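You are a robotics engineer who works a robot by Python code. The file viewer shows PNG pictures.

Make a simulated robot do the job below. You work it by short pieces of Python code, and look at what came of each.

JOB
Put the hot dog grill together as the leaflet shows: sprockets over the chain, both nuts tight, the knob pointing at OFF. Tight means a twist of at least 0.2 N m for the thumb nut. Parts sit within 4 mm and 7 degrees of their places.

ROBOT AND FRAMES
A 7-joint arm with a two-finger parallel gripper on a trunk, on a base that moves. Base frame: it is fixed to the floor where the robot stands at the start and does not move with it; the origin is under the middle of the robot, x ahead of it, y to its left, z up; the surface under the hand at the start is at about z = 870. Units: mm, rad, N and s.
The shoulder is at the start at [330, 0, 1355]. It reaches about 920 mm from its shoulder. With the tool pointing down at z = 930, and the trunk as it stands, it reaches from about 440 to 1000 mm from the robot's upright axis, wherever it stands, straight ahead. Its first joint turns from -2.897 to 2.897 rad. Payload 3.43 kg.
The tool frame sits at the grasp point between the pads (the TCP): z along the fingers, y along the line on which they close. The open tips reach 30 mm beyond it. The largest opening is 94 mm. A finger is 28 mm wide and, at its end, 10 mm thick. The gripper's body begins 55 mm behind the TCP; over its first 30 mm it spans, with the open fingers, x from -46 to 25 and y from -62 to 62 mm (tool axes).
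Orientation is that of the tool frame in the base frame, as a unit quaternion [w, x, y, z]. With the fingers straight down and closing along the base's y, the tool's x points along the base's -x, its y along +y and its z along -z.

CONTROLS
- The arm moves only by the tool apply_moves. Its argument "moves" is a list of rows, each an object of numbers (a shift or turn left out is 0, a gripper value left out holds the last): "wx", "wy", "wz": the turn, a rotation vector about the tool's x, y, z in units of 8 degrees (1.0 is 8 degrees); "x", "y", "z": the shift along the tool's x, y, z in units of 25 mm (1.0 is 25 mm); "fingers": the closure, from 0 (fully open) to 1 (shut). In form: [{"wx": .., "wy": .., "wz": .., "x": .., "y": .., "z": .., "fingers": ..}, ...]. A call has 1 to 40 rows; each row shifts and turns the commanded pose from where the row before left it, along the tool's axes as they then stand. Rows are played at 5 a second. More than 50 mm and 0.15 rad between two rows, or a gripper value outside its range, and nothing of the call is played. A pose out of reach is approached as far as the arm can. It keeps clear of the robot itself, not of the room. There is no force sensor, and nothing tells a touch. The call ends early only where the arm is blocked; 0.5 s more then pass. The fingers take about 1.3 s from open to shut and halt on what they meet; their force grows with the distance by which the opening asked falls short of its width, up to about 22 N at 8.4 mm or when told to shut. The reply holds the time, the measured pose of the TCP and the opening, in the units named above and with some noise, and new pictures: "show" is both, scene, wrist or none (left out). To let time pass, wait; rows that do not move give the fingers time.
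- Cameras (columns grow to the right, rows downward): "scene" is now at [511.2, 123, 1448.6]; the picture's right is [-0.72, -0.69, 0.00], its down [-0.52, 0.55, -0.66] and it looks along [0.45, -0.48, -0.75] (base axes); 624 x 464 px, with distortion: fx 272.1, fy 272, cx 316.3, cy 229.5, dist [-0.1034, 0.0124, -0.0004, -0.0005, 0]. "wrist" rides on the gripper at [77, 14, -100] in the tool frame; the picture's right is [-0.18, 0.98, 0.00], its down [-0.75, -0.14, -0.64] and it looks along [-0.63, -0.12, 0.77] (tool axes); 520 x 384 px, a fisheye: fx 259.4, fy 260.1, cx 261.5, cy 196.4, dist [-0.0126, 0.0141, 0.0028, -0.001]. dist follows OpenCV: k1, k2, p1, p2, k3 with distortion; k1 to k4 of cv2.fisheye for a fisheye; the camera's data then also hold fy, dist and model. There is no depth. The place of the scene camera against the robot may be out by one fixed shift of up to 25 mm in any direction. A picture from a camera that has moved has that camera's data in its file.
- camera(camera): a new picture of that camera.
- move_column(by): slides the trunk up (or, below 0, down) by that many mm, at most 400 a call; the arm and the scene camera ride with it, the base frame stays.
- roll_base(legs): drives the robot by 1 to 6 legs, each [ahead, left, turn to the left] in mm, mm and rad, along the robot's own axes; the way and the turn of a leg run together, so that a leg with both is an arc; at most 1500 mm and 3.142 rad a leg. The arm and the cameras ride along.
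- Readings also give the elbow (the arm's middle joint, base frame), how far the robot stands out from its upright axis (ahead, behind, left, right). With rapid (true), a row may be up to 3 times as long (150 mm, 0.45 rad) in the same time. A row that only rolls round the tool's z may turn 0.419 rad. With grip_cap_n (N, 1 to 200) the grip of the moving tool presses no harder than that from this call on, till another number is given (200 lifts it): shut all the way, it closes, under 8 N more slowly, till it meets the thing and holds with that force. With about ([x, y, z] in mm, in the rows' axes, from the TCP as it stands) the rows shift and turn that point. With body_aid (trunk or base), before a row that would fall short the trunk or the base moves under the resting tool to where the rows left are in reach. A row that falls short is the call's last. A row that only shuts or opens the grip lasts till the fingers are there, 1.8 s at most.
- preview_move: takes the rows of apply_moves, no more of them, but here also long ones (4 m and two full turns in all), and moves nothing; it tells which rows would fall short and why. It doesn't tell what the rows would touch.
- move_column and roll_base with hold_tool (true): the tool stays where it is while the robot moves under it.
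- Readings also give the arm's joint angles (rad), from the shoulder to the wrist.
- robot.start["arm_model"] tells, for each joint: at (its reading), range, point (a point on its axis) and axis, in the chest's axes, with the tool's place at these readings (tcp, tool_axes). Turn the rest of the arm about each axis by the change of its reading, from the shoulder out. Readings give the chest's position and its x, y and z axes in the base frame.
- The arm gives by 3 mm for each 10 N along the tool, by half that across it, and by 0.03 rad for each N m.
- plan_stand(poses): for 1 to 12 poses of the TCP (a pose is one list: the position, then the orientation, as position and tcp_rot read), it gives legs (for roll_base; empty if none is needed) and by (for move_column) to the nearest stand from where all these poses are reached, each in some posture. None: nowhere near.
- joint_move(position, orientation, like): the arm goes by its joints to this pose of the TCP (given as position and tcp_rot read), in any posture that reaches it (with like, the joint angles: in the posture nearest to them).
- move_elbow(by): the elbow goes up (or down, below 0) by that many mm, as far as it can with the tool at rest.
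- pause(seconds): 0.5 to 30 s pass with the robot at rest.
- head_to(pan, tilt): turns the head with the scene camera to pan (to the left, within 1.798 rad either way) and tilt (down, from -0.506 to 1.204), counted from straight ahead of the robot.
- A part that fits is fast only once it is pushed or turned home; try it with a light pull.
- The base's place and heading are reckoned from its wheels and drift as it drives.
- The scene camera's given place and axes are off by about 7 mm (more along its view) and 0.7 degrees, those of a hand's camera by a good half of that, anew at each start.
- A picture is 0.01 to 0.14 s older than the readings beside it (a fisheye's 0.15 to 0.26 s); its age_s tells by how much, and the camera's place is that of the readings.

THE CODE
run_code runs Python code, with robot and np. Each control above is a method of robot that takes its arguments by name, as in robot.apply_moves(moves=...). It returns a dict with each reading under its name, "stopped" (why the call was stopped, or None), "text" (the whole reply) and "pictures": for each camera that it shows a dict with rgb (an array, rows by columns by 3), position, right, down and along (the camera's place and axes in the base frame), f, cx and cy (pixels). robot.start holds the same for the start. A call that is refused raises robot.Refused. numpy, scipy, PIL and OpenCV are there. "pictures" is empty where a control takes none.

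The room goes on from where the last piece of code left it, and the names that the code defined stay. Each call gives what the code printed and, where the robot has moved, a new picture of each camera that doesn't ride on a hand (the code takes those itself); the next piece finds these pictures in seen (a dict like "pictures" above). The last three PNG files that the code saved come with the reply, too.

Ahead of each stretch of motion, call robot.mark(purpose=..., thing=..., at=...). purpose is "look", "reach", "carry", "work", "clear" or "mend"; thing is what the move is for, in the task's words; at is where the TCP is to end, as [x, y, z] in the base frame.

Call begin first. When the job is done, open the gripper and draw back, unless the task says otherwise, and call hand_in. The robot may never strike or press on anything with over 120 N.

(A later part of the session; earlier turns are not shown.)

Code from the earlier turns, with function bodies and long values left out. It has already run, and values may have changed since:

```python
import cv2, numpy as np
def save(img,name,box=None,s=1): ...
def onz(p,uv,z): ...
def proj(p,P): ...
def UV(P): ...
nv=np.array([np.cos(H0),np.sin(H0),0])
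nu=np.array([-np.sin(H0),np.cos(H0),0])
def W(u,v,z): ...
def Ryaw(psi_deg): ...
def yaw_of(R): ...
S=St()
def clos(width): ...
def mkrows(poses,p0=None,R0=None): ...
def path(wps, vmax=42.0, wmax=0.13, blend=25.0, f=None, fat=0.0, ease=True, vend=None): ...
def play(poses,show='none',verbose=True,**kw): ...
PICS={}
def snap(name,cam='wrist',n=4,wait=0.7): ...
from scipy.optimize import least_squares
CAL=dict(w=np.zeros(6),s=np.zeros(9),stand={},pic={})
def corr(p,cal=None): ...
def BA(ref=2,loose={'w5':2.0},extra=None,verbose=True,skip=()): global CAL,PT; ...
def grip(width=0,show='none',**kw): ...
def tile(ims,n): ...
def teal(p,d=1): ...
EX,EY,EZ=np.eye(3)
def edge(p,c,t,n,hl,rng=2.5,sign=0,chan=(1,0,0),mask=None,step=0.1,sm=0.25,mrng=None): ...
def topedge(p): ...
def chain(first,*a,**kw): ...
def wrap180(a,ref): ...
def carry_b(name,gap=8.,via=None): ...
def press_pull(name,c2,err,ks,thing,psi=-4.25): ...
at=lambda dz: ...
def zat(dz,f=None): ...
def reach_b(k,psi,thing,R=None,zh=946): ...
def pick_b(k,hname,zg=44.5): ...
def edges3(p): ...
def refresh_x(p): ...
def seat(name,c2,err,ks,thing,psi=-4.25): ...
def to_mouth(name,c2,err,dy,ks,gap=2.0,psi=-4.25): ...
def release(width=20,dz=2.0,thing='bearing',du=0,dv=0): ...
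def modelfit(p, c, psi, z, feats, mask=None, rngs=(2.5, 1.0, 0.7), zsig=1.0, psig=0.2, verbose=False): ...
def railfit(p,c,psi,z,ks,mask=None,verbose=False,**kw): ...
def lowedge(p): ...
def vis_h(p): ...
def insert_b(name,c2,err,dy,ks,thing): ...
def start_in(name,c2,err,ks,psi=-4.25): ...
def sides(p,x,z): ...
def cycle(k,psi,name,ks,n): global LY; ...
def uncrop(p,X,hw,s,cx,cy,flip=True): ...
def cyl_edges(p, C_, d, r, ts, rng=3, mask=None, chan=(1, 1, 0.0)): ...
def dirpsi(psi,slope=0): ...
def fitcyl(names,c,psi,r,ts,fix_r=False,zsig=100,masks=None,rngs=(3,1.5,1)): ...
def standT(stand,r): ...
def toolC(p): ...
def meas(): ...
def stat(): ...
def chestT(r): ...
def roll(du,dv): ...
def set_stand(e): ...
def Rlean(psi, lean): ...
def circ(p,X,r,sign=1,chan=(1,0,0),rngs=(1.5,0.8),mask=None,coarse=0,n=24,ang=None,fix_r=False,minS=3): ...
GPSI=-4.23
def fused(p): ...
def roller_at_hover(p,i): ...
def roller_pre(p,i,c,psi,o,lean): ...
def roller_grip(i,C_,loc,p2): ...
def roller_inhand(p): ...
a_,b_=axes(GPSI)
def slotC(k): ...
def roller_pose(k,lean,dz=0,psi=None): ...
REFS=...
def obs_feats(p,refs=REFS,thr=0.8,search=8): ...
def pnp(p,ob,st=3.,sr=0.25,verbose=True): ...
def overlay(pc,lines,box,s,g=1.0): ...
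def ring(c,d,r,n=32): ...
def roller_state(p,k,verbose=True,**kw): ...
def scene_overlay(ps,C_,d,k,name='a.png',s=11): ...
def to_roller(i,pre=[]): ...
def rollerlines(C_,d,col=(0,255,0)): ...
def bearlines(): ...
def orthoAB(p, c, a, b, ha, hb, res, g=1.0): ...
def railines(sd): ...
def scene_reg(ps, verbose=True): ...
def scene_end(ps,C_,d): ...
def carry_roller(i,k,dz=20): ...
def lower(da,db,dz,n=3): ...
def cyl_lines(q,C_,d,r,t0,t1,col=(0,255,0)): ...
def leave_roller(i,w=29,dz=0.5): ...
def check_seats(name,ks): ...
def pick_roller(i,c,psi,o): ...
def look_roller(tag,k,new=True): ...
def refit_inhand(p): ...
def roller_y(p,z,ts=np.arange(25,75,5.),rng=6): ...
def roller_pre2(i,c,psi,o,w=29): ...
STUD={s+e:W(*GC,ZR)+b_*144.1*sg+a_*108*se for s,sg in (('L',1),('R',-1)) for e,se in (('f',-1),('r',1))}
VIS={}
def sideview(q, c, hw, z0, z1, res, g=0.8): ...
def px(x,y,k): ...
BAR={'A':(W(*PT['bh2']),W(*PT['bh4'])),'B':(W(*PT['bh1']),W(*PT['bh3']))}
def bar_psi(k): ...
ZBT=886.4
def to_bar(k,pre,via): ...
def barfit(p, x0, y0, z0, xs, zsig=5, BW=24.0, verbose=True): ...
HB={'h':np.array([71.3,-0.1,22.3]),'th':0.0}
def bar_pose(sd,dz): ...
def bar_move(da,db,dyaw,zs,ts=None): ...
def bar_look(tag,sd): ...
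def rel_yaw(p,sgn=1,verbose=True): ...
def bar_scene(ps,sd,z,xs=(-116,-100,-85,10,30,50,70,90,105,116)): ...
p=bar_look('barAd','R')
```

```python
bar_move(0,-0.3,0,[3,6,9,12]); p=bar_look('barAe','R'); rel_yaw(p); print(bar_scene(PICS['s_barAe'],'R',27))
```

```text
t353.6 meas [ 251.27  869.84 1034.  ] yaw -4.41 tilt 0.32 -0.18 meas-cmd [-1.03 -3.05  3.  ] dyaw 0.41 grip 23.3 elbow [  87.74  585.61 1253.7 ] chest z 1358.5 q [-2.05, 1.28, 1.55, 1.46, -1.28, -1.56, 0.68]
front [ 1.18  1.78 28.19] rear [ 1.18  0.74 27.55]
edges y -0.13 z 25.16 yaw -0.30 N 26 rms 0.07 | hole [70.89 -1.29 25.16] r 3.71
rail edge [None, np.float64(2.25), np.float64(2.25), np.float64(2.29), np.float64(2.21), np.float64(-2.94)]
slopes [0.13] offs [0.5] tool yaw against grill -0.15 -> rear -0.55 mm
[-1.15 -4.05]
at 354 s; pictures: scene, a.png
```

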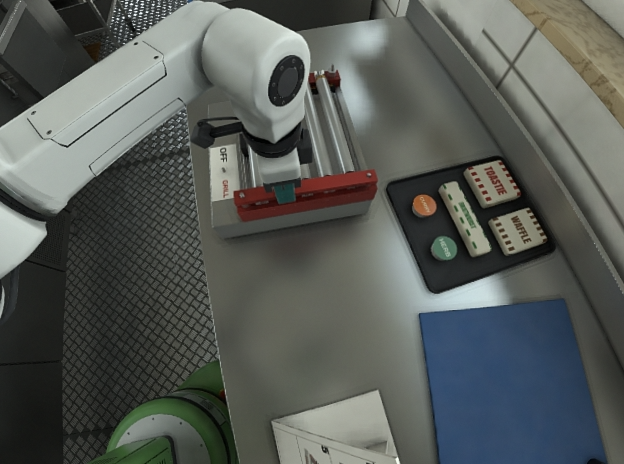

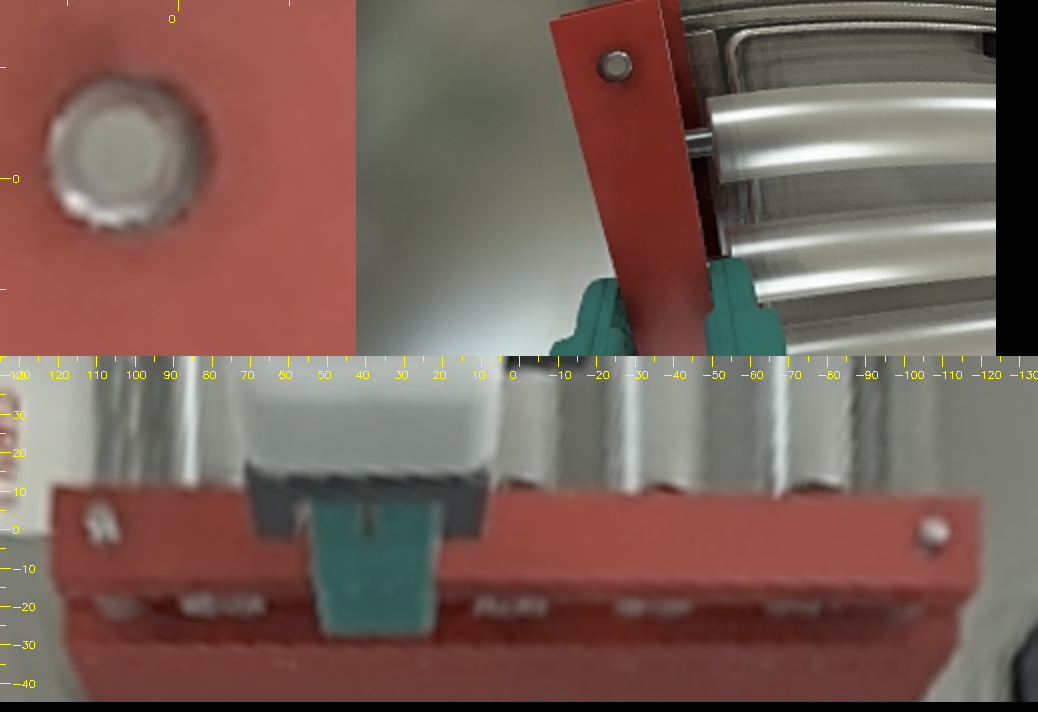

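```python
play([(S.p-EZ*1.3,S.R,None)],verbose=False)
rows=release(33,0,'red bar'); P0=S.p.copy(); R0=S.R.copy()
play(rows+[(P0+EZ*6,R0,None),(P0+EZ*18,R0,None),(P0+EZ*32,R0,None)],verbose=False)
p=snap('barAo'); save(p['rgb'],'c.png',s=2)
p=to_bar('B',[(S.p+W(-20,15,25),R0)],[(W(30,1050,1100),Ryaw(-40)),(W(-260,1125,1085),Ryaw(-78))]); save(p['rgb'],'b.png',s=2)
ps=snap('s26','scene',n=8,wait=0); print(bar_scene(ps,'R',22)); save(ps['rgb'],'a.png',box=(220,150,400,235),s=6)
pt,Rt=fused(p); h0=Rt.T@(BAR['B'][0]*[1,1,0]+EZ*ZBT-pt); print(h0)
h,th=barfit(p,*h0,np.arange(-80,80,8.)); h,th=barfit(p,*h,np.arange(-80,80,8.))
```

```text
every row is in reach 26
t361.8 meas [-573.55 1130.6   941.3 ] yaw -87.07 tilt 0.22 -0.14 meas-cmd [-0.81 -0.28 -2.1 ] dyaw -0.12 grip 37.7 elbow [-255.28 1050.79 1196.3 ] chest z 1358.4 q [-0.07, 1.12, 1.55, 1.29, -1.13, -1.47, 0.28]
[-1.26 -1.45]
[69.26 -0.57 54.58]
edges y -0.85 z 50.95 yaw 0.03 N 40 rms 0.10 | hole [71.59 -1.08 50.95] r 3.61
edges y -0.85 z 50.94 yaw 0.03 N 40 rms 0.10 | hole [71.59 -1.08 50.94] r 3.61
at 362 s; pictures: scene, c.png, b.png, a.png
```

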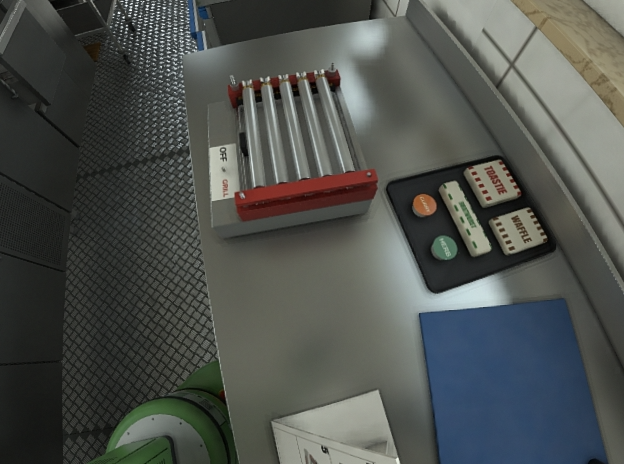

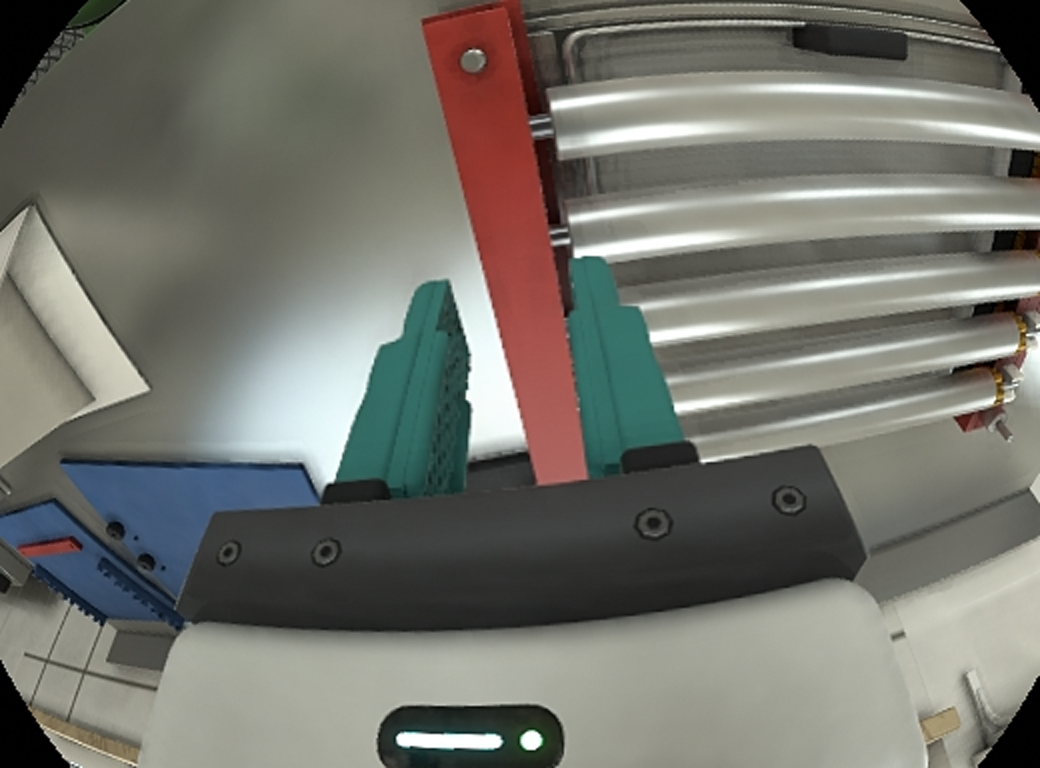

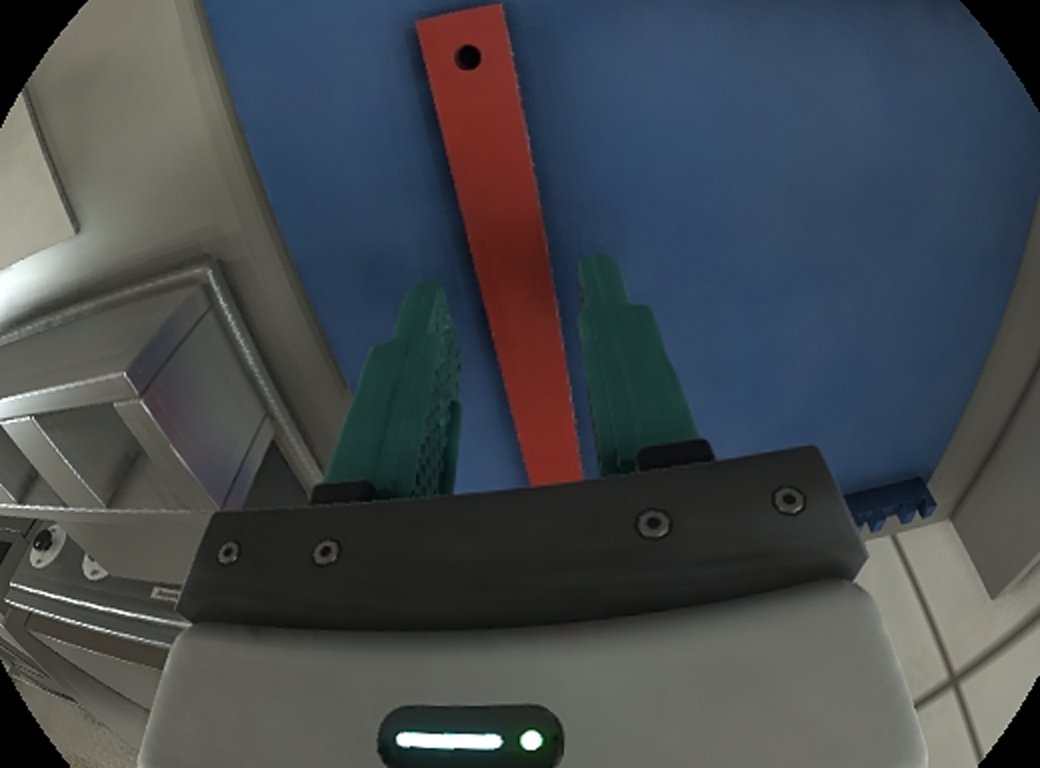

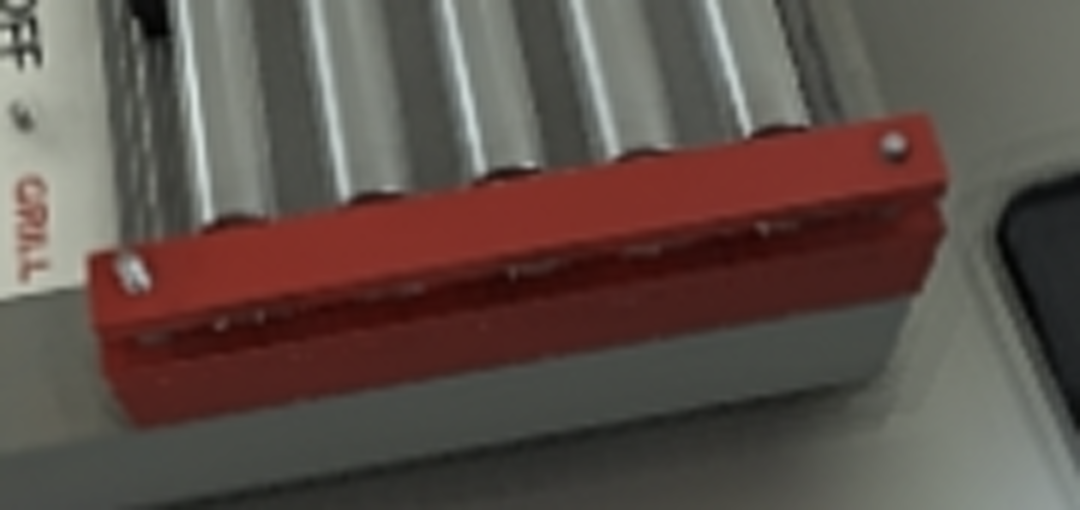

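```python
d_=S.R@np.array([0.6,-0.9,30.0]); p0=S.p.copy()
play(path([(p0+d_,S.R)],vmax=10,vend=4,f=clos(32))); grip(0)
p=snap('barBc',wait=0.5); h,th=barfit(p,71,-0.3,22,np.arange(20,80,5.)); h,th=barfit(p,*h,np.r_[np.arange(-70,-15,6.),np.arange(20,80,5.)]); save(p['rgb'],'b.png',s=2)
pt,Rt=fused(p); print(Rt.T@(BAR['B'][0]*[1,1,0]+EZ*ZBT-pt))
print(S.r.keys()); print(S.r['text'])
```

```text
t363.3 meas [-572.27 1129.11  912.  ] yaw -87.07 tilt 0.27 -0.24 meas-cmd [-0.08 -0.85 -1.4 ] dyaw -0.12 grip 32.0 elbow [-259.23 1048.57 1183.8 ] chest z 1358.7 q [-0.06, 1.09, 1.58, 1.24, -1.11, -1.42, 0.3]
t364.2 meas [-573.9  1129.88  910.2 ] yaw -87.07 tilt 0.22 -0.14 meas-cmd [-1.7  -0.07 -3.2 ] dyaw -0.12 grip 23.6 elbow [-261.31 1045.14 1185.8 ] chest z 1358.7 q [-0.06, 1.09, 1.58, 1.24, -1.11, -1.42, 0.3]
edges y 0.02 z 22.58 yaw 0.05 N 24 rms 0.03 | hole [71.48 -0.18 22.58] r 3.67
edges y 0.04 z 22.56 yaw 0.10 N 33 rms 0.05 | hole [71.48 -0.18 22.56] r 3.67
[69.69  0.16 24.41]
dict_keys(['stopped', 'text', 'clock', 'position', 'tcp_rot', 'grip_width', 'joint angles', 'elbow', "joints allow a turn about the tool's z of", 'trunk travel left (down, up)', 'robot x, y, heading', 'stands out', 'chest position', 'chest axes', 'head pan, tilt', 'pictures'])
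clock: 364.2
position: [767.8, -1012.2, 910.2]
tcp_rot: [-0.002, 0.832, 0.554, 0.001]
grip_width: 23.6
joint angles: [-0.061, 1.087, 1.58, 1.239, -1.114, -1.417, 0.304]
elbow: [826.5, -693.7, 1185.8]
joints allow a turn about the tool's z of: [2.793, -3.665]
trunk travel left (down, up): [-553.0, 57.0]
robot x, y, heading: [236.4, -392.8, -0.445]
stands out: [850.0, 450.0, 345.0, 377.0]
chest position: [537.9, -536.0, 1358.7]
chest axes: [[0.9027, -0.4303, -0.0002], [0.4303, 0.9027, 0.0], [0.0002, -0.0001, 1.0]]
head pan, tilt: [1.3, 1.199]
at 364 s; pictures: scene, b.png
```

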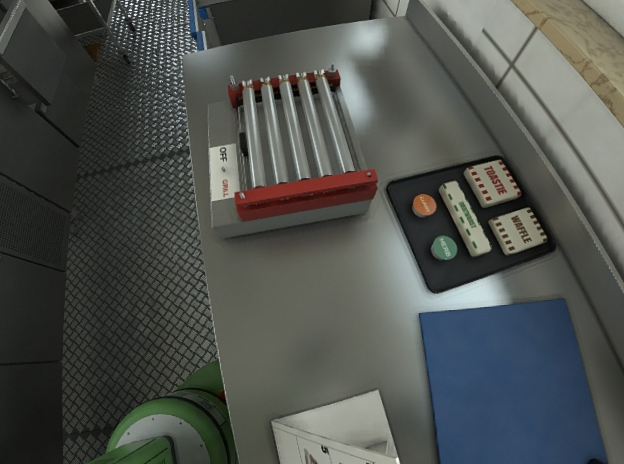

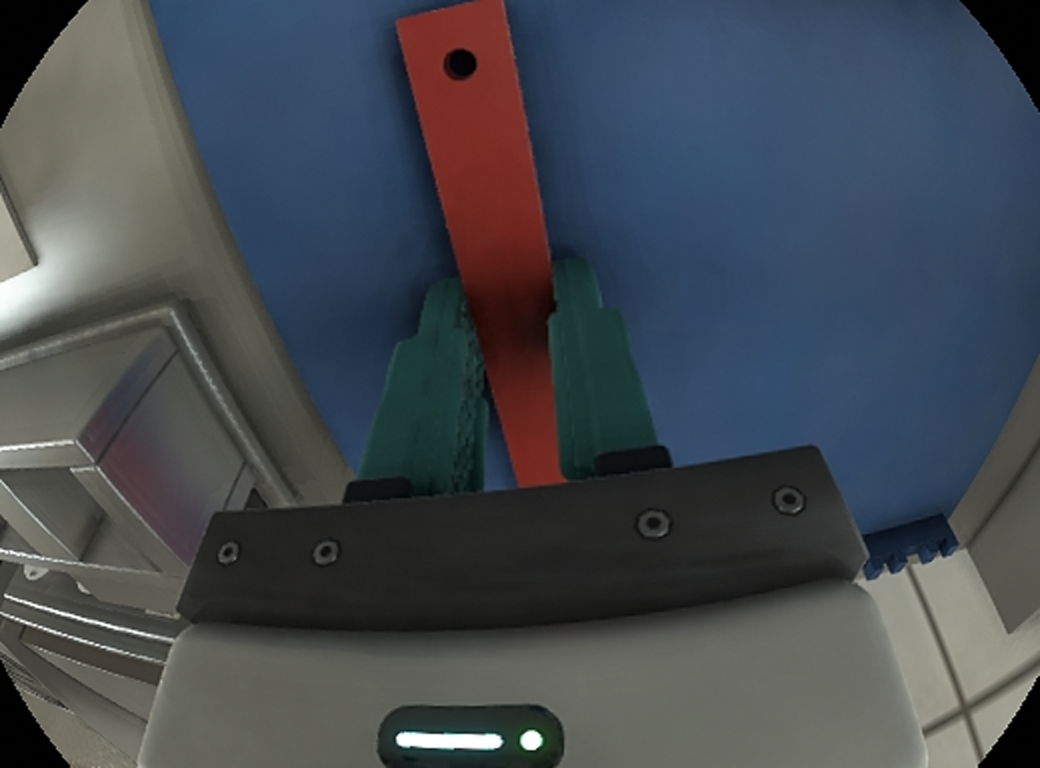

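```python
HB['h']=np.array([71.4,-0.35,24.0])
Pf,Rf=bar_pose('L',0); robot.mark(purpose='carry',thing='red bar',at=list(Pf))
P0=S.p.copy(); R0=S.R.copy()
up=path([(P0+EZ*24,R0)],vmax=12,vend=12); S.p=P0+EZ*24
mid=path([(P0+W(20,0,90),R0),(W(-400,1125,1075),Ryaw(-82)),(W(-110,1085,1095),Ryaw(-52))],vmax=45,blend=40); S.p=P0
play(up+mid)
roll(180,-3)
ps=snap('s27','scene',n=8); p=snap('barBr',wait=0); save(ps['rgb'],'a.png',s=2); save(p['rgb'],'b.png',s=2)
```

```text
t368.1 meas [-112.45 1084.79 1095.3 ] yaw -51.89 tilt 0.46 -0.48 meas-cmd [-2.45 -0.21  0.3 ] dyaw 0.11 grip 23.5 elbow [  94.44  833.69 1260.5 ] chest z 1356.1 q [-1.34, 1.31, 1.52, 1.98, -1.34, -1.73, 0.3]
clock: 369.7
position: [1000.5, -411.3, 1095.2]
tcp_rot: [-0.001, 0.627, 0.779, 0.001]
grip_width: 23.5
joint angles: [-1.344, 1.304, 1.522, 1.979, -1.34, -1.723, 0.298]
elbow: [861.8, -113.5, 1259.0]
trunk travel left (down, up): [-552.0, 58.0]
robot x, y, heading: [314.8, -230.9, -0.446]
stands out: [784.0, 450.0, 421.0, 331.0]
chest position: [610.9, -372.2, 1356.4]
chest axes: [[0.9017, -0.4324, 0.0001], [0.4324, 0.9017, -0.0004], [0.0001, 0.0005, 1.0]]
head pan, tilt: [1.3, 1.199]
t369.7 meas [  68.55 1079.23 1095.2 ] yaw -52.05 tilt 0.14 -0.09 meas-cmd [-0.03 -0.27  0.2 ] dyaw 0.08 grip 23.5 elbow [ 277.14  825.43 1259.  ] chest z 1356.4 q [-1.34, 1.3, 1.52, 1.98, -1.34, -1.72, 0.3]
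shoulder [[ -64.6   711.01 1356.4 ]]
at 370 s; pictures: scene, a.png, b.png
```

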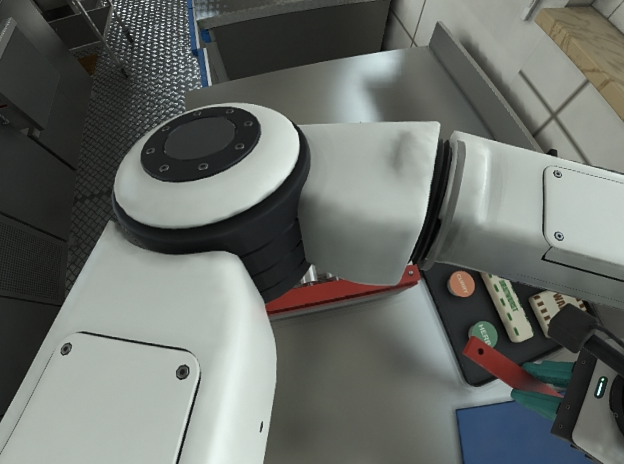

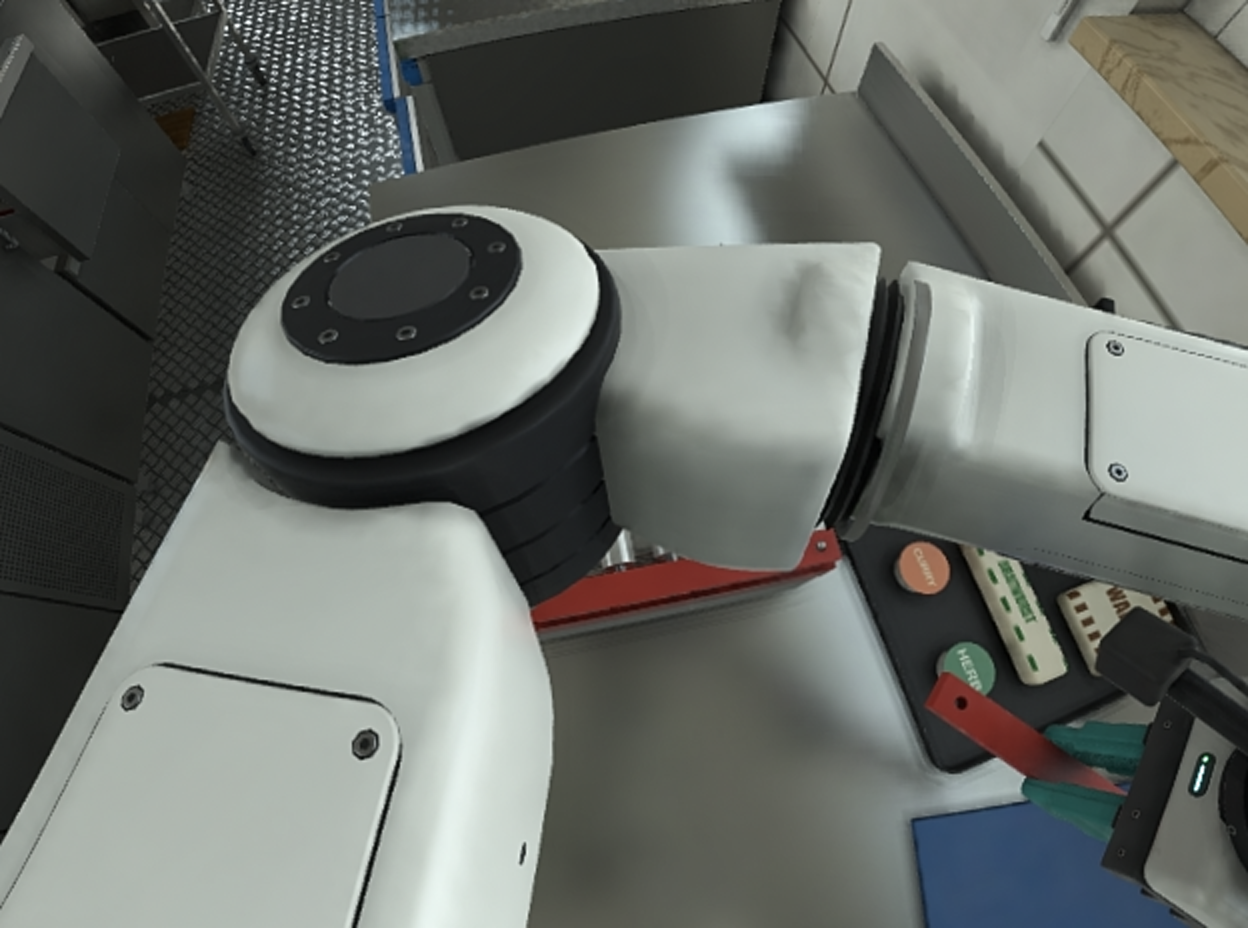

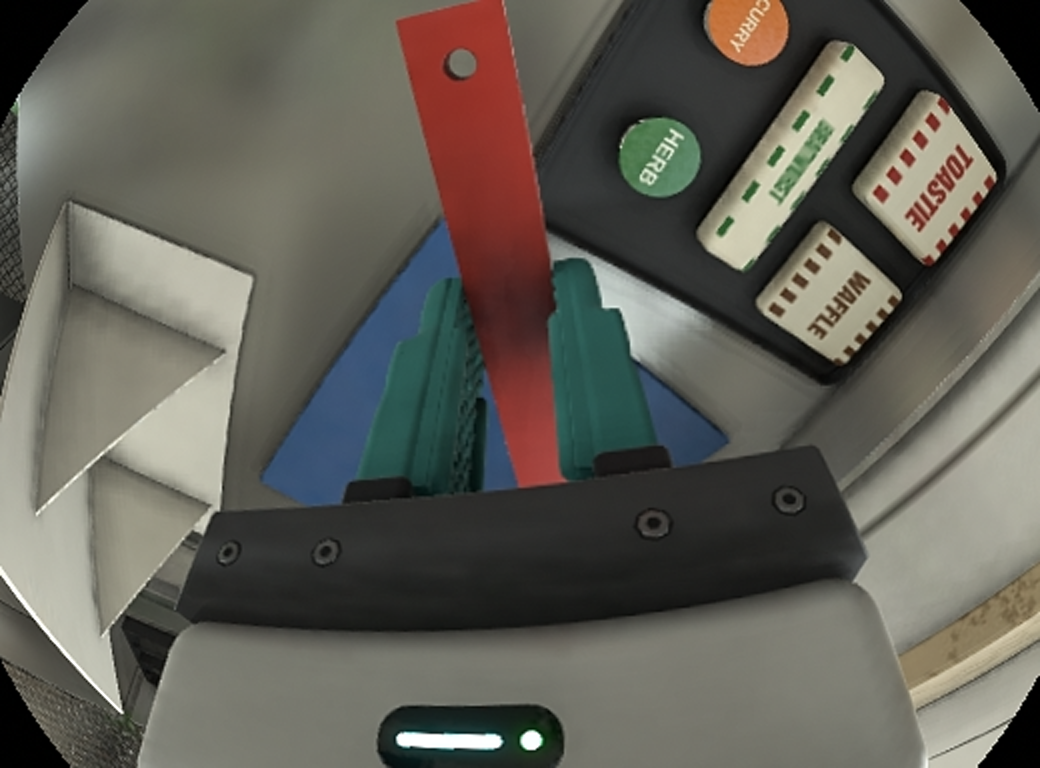

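```python
ob=obs_feats(p,search=14); obs=obs_feats(ps,{k:REFS[k] for k in ('curry','brat')},search=14,thr=0.7); print(list(ob),list(obs))
old=CAL['stand'][S.stand].copy(); print(S.stand,old)
X=np.array([W(*PT[k]) for k in ob]); uv=np.array(list(ob.values())); Xs=np.array([W(*PT[k]) for k in obs]); uvs=np.array(list(obs.values()))
def res(x):
    CAL['stand'][S.stand]=x[:3]; CAL['pic']['barBr']=x[3:9]; CAL['pic']['s27']=x[9:15]
    return np.r_[((proj(corr(p),X)-uv)/0.35).ravel(),((proj(corr(ps),Xs)-uvs)/0.35).ravel(),(x[:3]-old)/[8,8,0.3],x[3:6]/1.2,x[6:9]/0.12,x[9:12]/0.8,x[12:15]/0.08]
sol=least_squares(res,np.r_[old,np.zeros(12)],loss='soft_l1'); r_=res(sol.x); print(sol.x.round(2),np.abs(r_[:2*len(ob)+2*len(obs)]*0.35).round(1)); print(np.sqrt(np.diag(np.linalg.inv(sol.jac.T@sol.jac)))[:3])
new=sol.x[:3].copy(); CAL['stand'][S.stand]=old; set_stand(new); stat()
```

```text
['herb', 'brat', 'toa1', 'toa2', 'waf'] ['curry', 'brat']
4 [ 1.4   5.3  -0.24]
[ 1.24  0.94 -0.25 -0.15 -5.11 -0.99 -0.07  0.09 -0.02  0.07  0.6  -0.14  0.06  0.    0.03] [0.2 0.1 0.  0.  0.1 0.1 0.1 0.  0.  0.1 0.  0.1 0.1 0.1]
[1.11 2.71 0.15]
t369.7 meas [  64.46 1081.01 1095.2 ] yaw -52.06 tilt 0.14 -0.09 meas-cmd [-0.03 -0.27  0.2 ] dyaw 0.08 grip 23.5 elbow [ 273.08  827.24 1259.  ] chest z 1356.4 q [-1.34, 1.3, 1.52, 1.98, -1.34, -1.72, 0.3]
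at 370 s; pictures: none, as the robot has not moved
```

```python
set_stand(old); CAL['pic'].pop('barBr'); CAL['pic'].pop('s27')
for pp,o_ in ((p,ob),(ps,obs)):
    for k in o_: print(pp['name'],k,(UV(onz(corr(pp),o_[k],PT[k][2]))[0]-PT[k]).round(1))
pc=corr(ps)
im=orthoAB(pc,STUD['Rr']+EZ*22,a_,b_,30,30,0.15,0.7); im2=orthoAB(pc,W(*PT['curry']),nv,nu,30,30,0.15,0.7); im3=orthoAB(corr(PICS['s26']),W(*PT['curry']),nv,nu,30,30,0.15,0.7);im4=orthoAB(corr(PICS['s26']),STUD['Rr']+EZ*22,a_,b_,30,30,0.15,0.7)
im5=orthoAB(corr(p),W(*PT['curry']),nv,nu,30,30,0.15,0.7)
save(tile([im,im2,im5,im4,im3],3),'a.png')
print(UV(toolC(p)[0])[0],UV(meas()[0])[0])
```

```text
barBr herb [ 9.3 -3.5  0. ]
barBr brat [ 9.5 -2.9  0. ]
barBr toa1 [10.  -1.9  0. ]
barBr toa2 [ 9.9 -2.1  0. ]
barBr waf [ 9.4 -2.5  0. ]
s27 curry [ 2.8 -1.3  0. ]
s27 brat [ 2.7 -0.9  0. ]
[  68.49 1078.79 1094.17] [  68.55 1079.23 1095.2 ]
at 370 s; pictures: a.png
```

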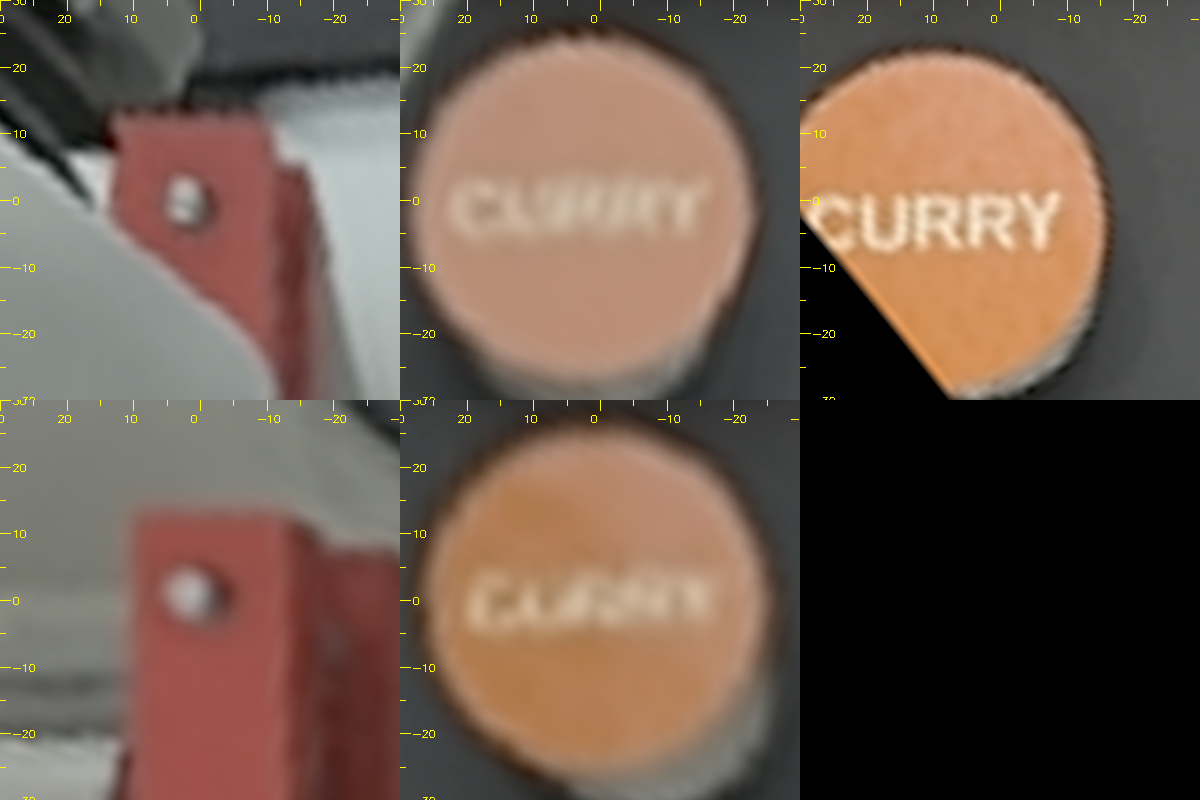

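```python
dxy=W(-6.0,1.5,0); set_stand(old+np.array([dxy[0],dxy[1],0]))
Ph,Rh=bar_pose('L',31); Rh=Ryaw(GPSI-0.2); Ph=Ph-W(-1.2,-1.5,1.5)
mid=path([(W(300,985,1100),Ryaw(-24)),(Ph+W(-20,8,42),Rh),(Ph+EZ*18,Rh)],vmax=45,blend=40,vend=14)
sp,sR=S.p,S.R; S.p,S.R=Ph+EZ*18,Rh; poses=mid+path([(Ph,Rh)],vmax=9,vend=4); S.p,S.R=sp,sR
pv=robot.preview_move(moves=mkrows(poses)); print(pv['text'],len(poses))
if 'every row' in pv['text']:
    play(poses); p=bar_look('barBa','L'); rel_yaw(p,-1); save(p['rgb'],'b.png',s=2)
```

```text
every row is in reach 18
t374.1 meas [ 538.23  892.74 1061.  ] yaw -4.41 tilt 0.07 -0.25 meas-cmd [-1.03 -1.41  2.8 ] dyaw 0.02 grip 23.5 elbow [ 292.48  675.97 1282.  ] chest z 1359.5 q [-1.78, 1.35, 1.4, 0.87, -1.29, -1.55, 1.0]
front [ 1.04  1.37 55.04] rear [ 1.04  0.43 54.06]
edges y 0.16 z 21.91 yaw 0.04 N 21 rms 0.07 | hole [71.71 -0.03 21.91] r 3.80
rail edge [None, np.float64(-1.65), np.float64(-1.64), np.float64(-1.68), np.float64(-1.64), np.float64(-1.89)]
slopes [0.28 0.16] offs [1.2 1.1] tool yaw against grill -0.03 -> rear -0.11 mm
at 374 s; pictures: scene, a.png, b.png
```

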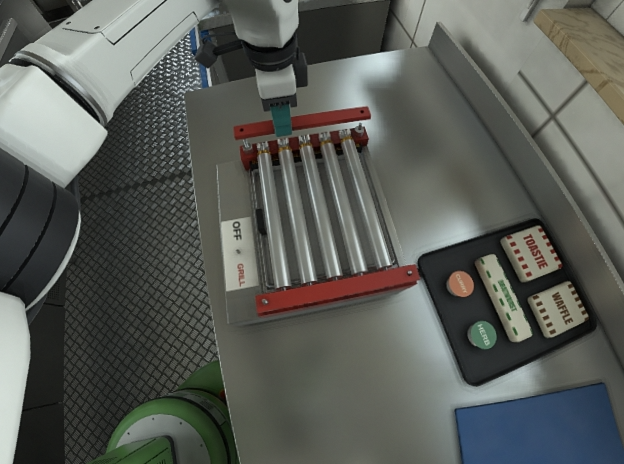

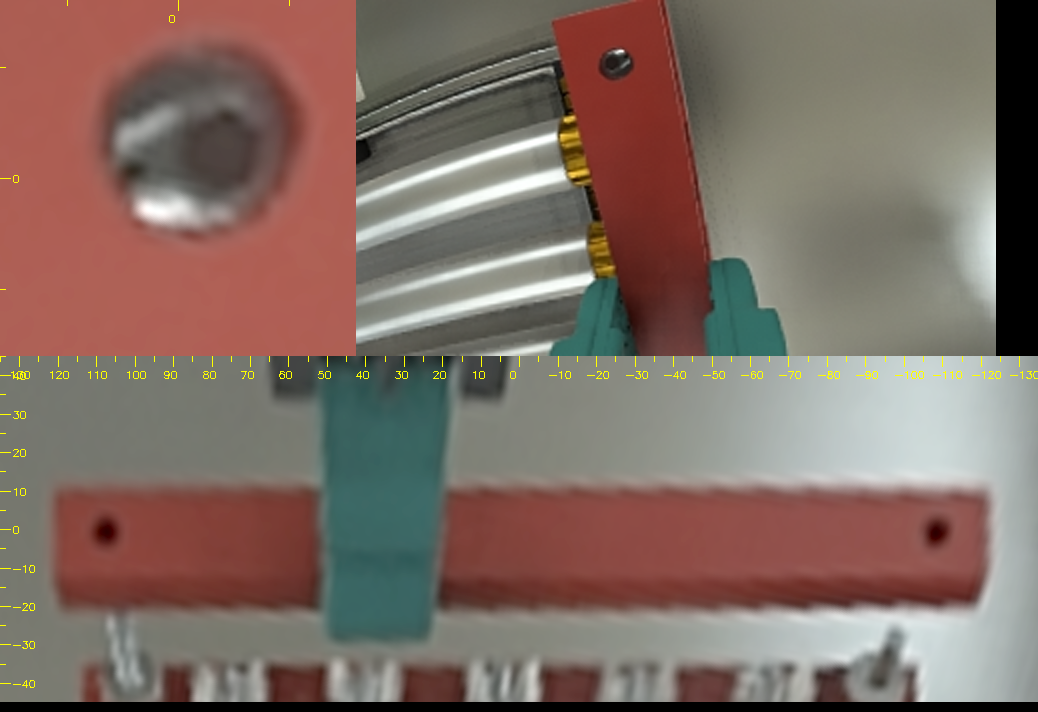

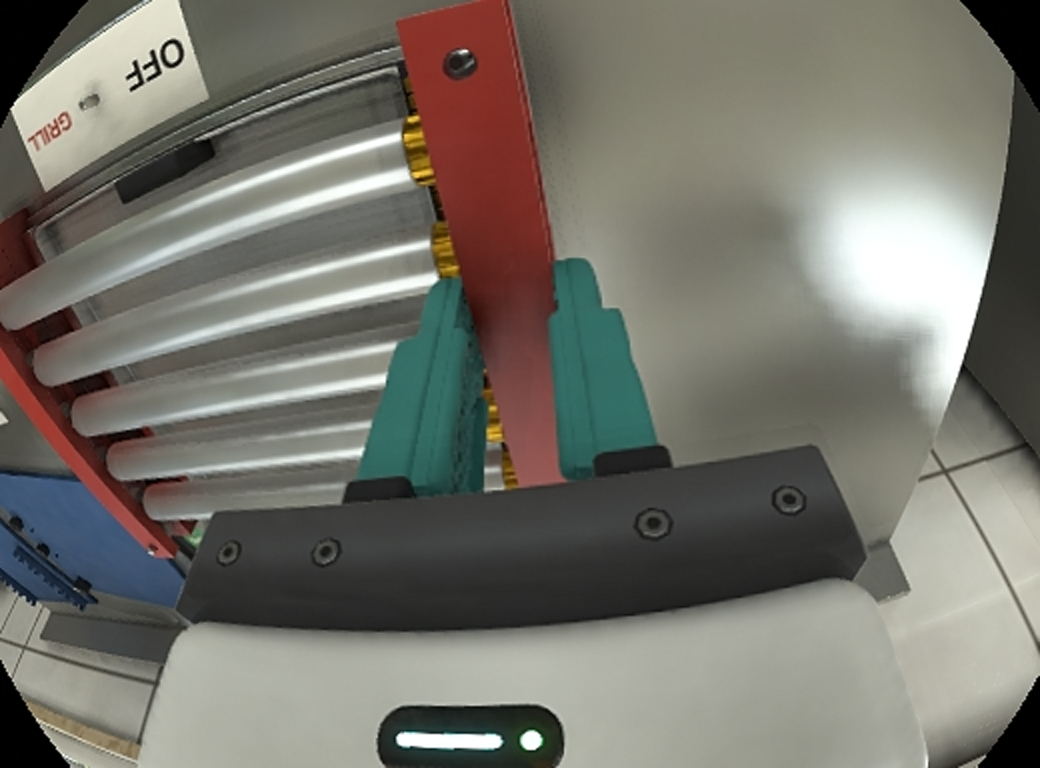

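```python
bar_move(0.1,-3.1,0,[1.5,3.5,5.5,6.5]); p=bar_look('barBb','L'); rel_yaw(p,-1)
```

```text
t375.2 meas [ 535.32  893.14 1054.2 ] yaw -4.41 tilt 0.07 -0.25 meas-cmd [-0.84 -0.88  2.5 ] dyaw 0.02 grip 23.5 elbow [ 290.72  671.83 1278.9 ] chest z 1359.5 q [-1.79, 1.34, 1.41, 0.88, -1.28, -1.55, 1.0]
front [ 0.97 -2.52 46.86] rear [ 0.97 -2.71 46.06]
edges y 0.16 z 21.56 yaw 0.02 N 25 rms 0.22 | hole [71.52 -0.12 21.56] r 3.64
rail edge [None, np.float64(-2.82), np.float64(-2.77), np.float64(-2.84), np.float64(-2.83), np.float64(-2.86)]
slopes [ 0.11 -0.04  0.04  0.01  0.03] offs [1.8 1.3 1.1 0.5 0.5] tool yaw against grill -0.02 -> rear -0.08 mm
at 375 s; pictures: scene, a.png
```

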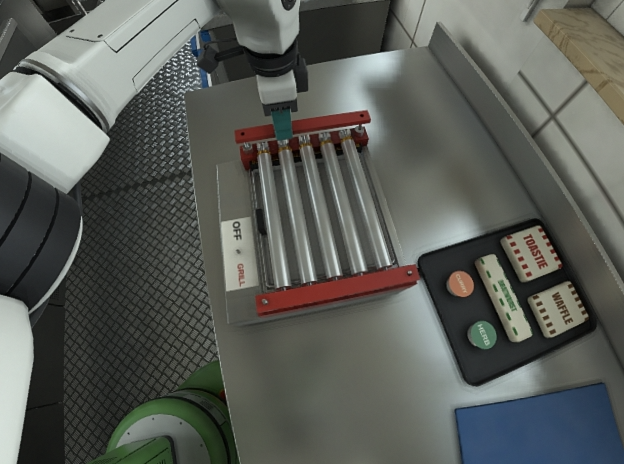

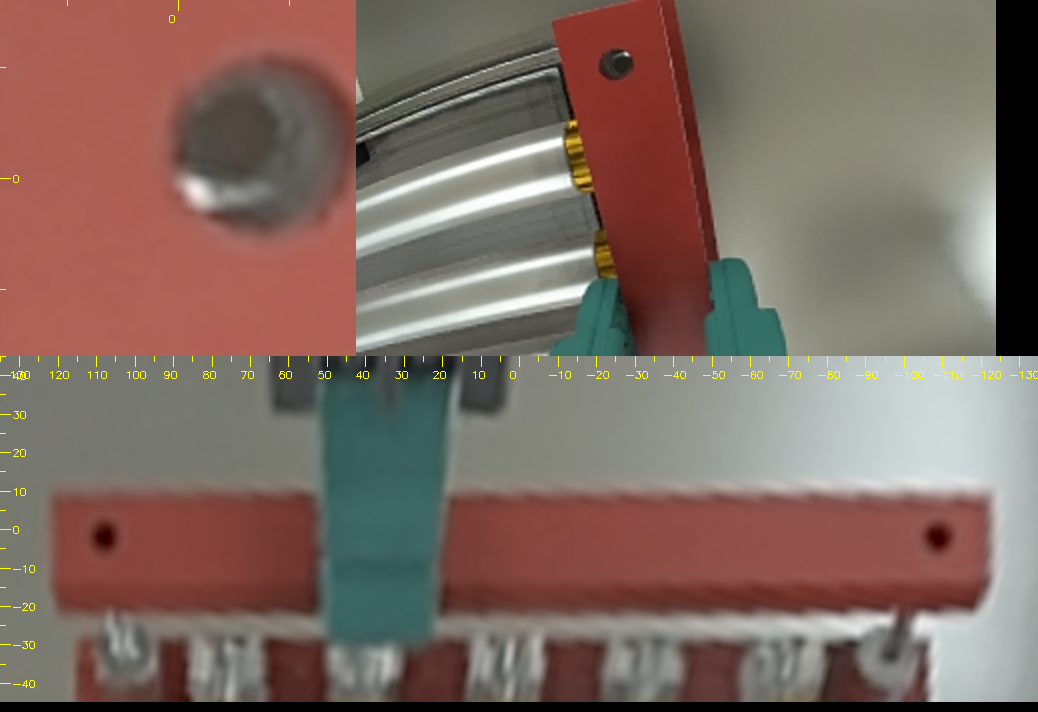

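```python
bar_move(0.9,0,0,[0.5,1.5,3,5.5]); p=bar_look('barBd','L'); rel_yaw(p,-1)
```

```text
t376.3 meas [ 536.08  892.89 1048.1 ] yaw -4.18 tilt -0.04 -0.23 meas-cmd [-0.01 -2.04  1.9 ] dyaw 0.25 grip 23.5 elbow [ 290.24  671.06 1272.6 ] chest z 1359.5 q [-1.78, 1.33, 1.41, 0.87, -1.28, -1.54, 1.0]
front [ 0.37 -0.84 41.96] rear [ 0.37 -0.37 41.15]
edges y 0.14 z 22.20 yaw 0.05 N 24 rms 0.19 | hole [71.4  -0.42 22.2 ] r 3.50
rail edge [None, np.float64(-1.74), np.float64(-1.68), np.float64(-1.68), np.float64(-1.67), np.float64(-1.61)]
slopes [-0.1  -0.12 -0.1 ] offs [ 0.6  0.2 -0.3] tool yaw against grill 0.02 -> rear 0.06 mm
at 376 s; pictures: scene, a.png
```

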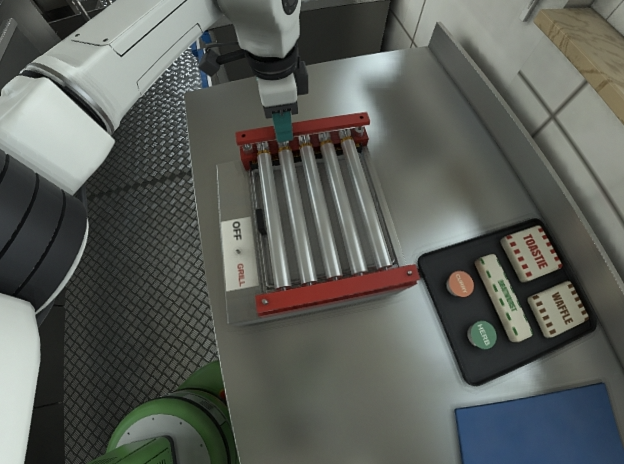

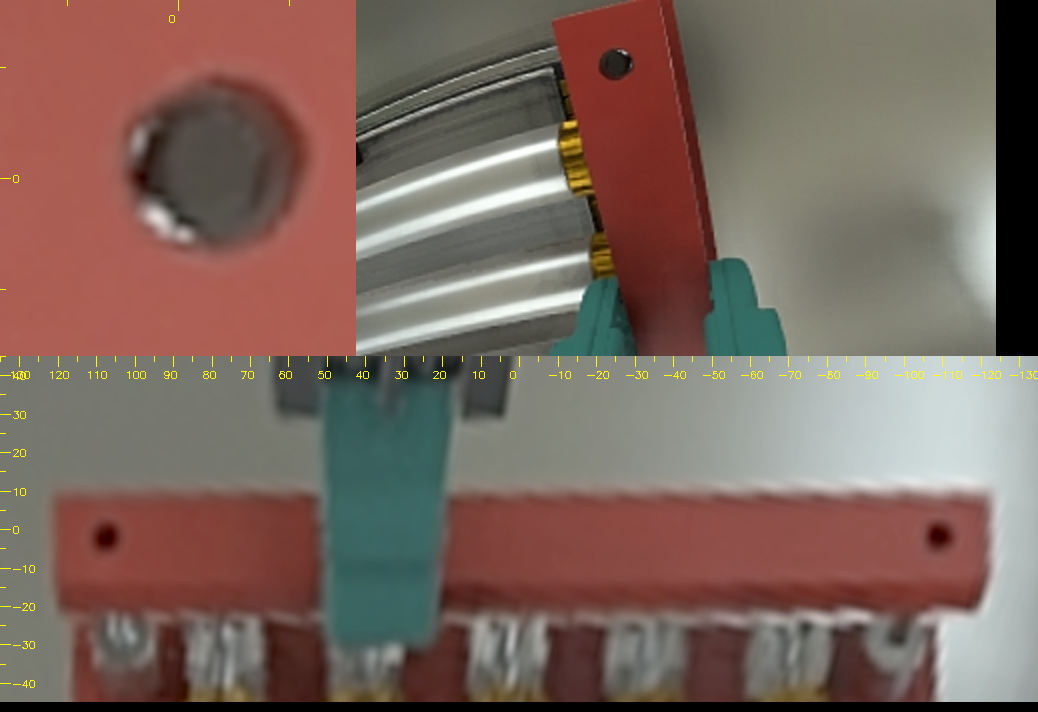

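```python
bar_move(0.1,-0.6,0,[1,2.5,4.5,7]); p=bar_look('barBe','L'); rel_yaw(p,-1)
```

```text
t377.4 meas [ 533.2   894.05 1041.5 ] yaw -4.41 tilt 0.09 -0.13 meas-cmd [-2.29 -0.93  2.3 ] dyaw 0.02 grip 23.5 elbow [ 288.76  673.77 1270.5 ] chest z 1359.5 q [-1.78, 1.32, 1.41, 0.87, -1.27, -1.53, 1.0]
front [ 2.36 -2.53 33.22] rear [ 2.36 -3.02 32.35]
edges y 0.11 z 22.26 yaw 0.02 N 25 rms 0.08 | hole [71.51 -0.15 22.26] r 3.69
rail edge [None, np.float64(-2.32), np.float64(-2.35), np.float64(-2.35), np.float64(-2.34), np.float64(-2.43)]
slopes [ 0.19  0.11 -0.01  0.06] offs [ 1.4  0.1 -0.9 -0.7] tool yaw against grill -0.04 -> rear -0.15 mm
at 377 s; pictures: scene, a.png
```

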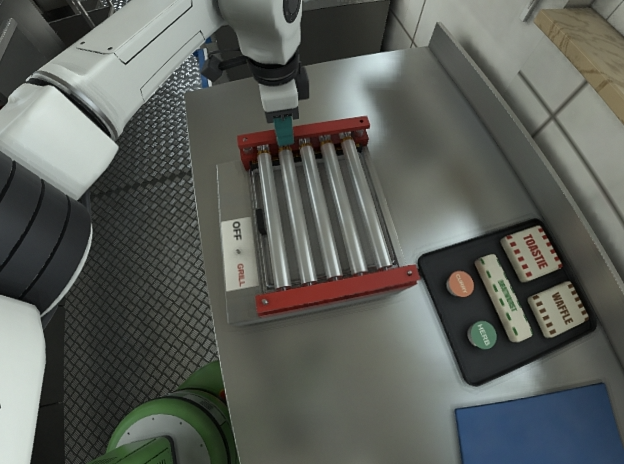

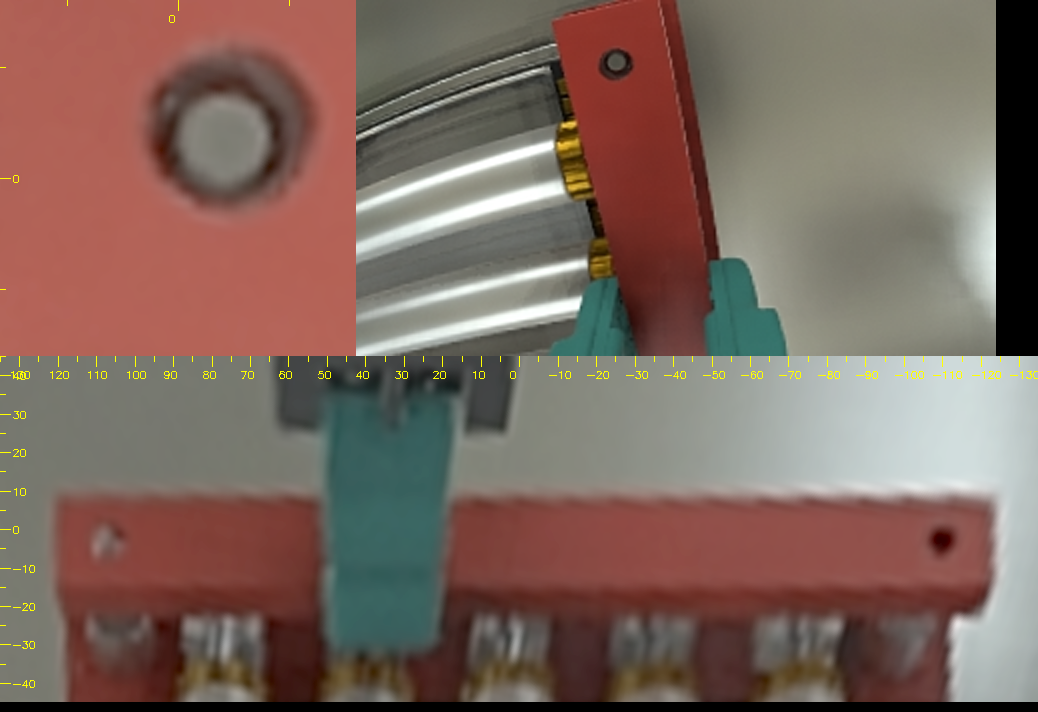

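```python
bar_move(0,0.2,0,[3,6,8.7]); p=bar_look('barBf','L')
for k in ('nut1','nut2'):
    vis=[]
    for n,pp in PICS.items():
        if pp['cam']!='wrist': continue
        q=corr(pp); c=W(*PT[k]); uv=proj(q,np.array([c]))[0]; h,w_=pp['rgb'].shape[:2]
        if 20<uv[0]<w_-20 and 20<uv[1]<(235 if uv[0]<430 and uv[0]>85 else 330) and (c-q['position'])@q['along']>0 and not teal(pp,6)[int(uv[1]),int(uv[0])]: vis.append((round(np.linalg.norm(c-q['position'])),n,np.round(uv).astype(int).tolist()))
    VIS[k]=sorted(vis); print(k,PT[k],VIS[k][:10])
ims=[]
for k in ('nut1','nut2'):
    for D,n,uv in VIS[k][:4]:
        im=orthoAB(corr(PICS[n]),W(*PT[k]),nv,nu,28,24,0.16,0.5); cv2.putText(im,k+' '+n,(60,50),0,0.6,(0,255,0),1); ims.append(im); print(n,UV(corr(PICS[n])['position'])[0]-PT[k])
save(tile(ims,4),'b.png')
```

```text
t378.4 meas [ 535.3   894.04 1032.7 ] yaw -4.41 tilt -0.02 -0.11 meas-cmd [-0.38 -0.96  2.2 ] dyaw 0.02 grip 23.5 elbow [ 287.75  673.03 1265.5 ] chest z 1359.5 q [-1.78, 1.3, 1.41, 0.86, -1.26, -1.52, 1.01]
front [ 1.47 -2.44 25.07] rear [ 1.46 -3.59 24.4 ]
edges y 0.10 z 22.29 yaw 0.03 N 26 rms 0.05 | hole [71.78 -0.2  22.29] r 4.18
rail edge [None, np.float64(-2.09), np.float64(-2.19), np.float64(-2.12), np.float64(-2.19), np.float64(-2.47)]
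nut1 [-338.72 1100.43  893.46] [(149, 'w7', [144, 133]), (150, 'w8', [144, 130]), (208, 'b9h', [261, 210]), (210, 'w9', [177, 94]), (222, 'w6', [199, 101]), (223, 'w6b', [200, 101]), (348, 'r0', [244, 155]), (421, 'w5', [71, 102]), (543, 'w2', [242, 196]), (681, 'R4p', [26, 258])]
nut2 [-348.85 1170.16  893.38] [(130, 'b8c', [279, 79]), (160, 'b8h', [278, 77]), (176, 'b7c', [477, 25]), (183, 'w8', [189, 219]), (435, 'w5', [89, 142]), (591, 'w2', [244, 220]), (685, 'w3', [23, 119]), (698, 'R5p', [34, 266]), (699, 'R5i', [35, 264]), (701, 'R5m0', [36, 262])]
w7 [ 79.34 -31.06 122.02]
w8 [ 80.19 -30.1  123.43]
b9h [  28.35 -140.63  150.87]
w9 [ 81.2  -31.5  191.03]
b8c [  0.1  -33.67 125.4 ]
b8h [ -0.83 -40.25 154.78]
b7c [ -9.7  121.54 126.7 ]
w8 [ 90.33 -99.83 123.51]
at 378 s; pictures: scene, a.png, b.png
```

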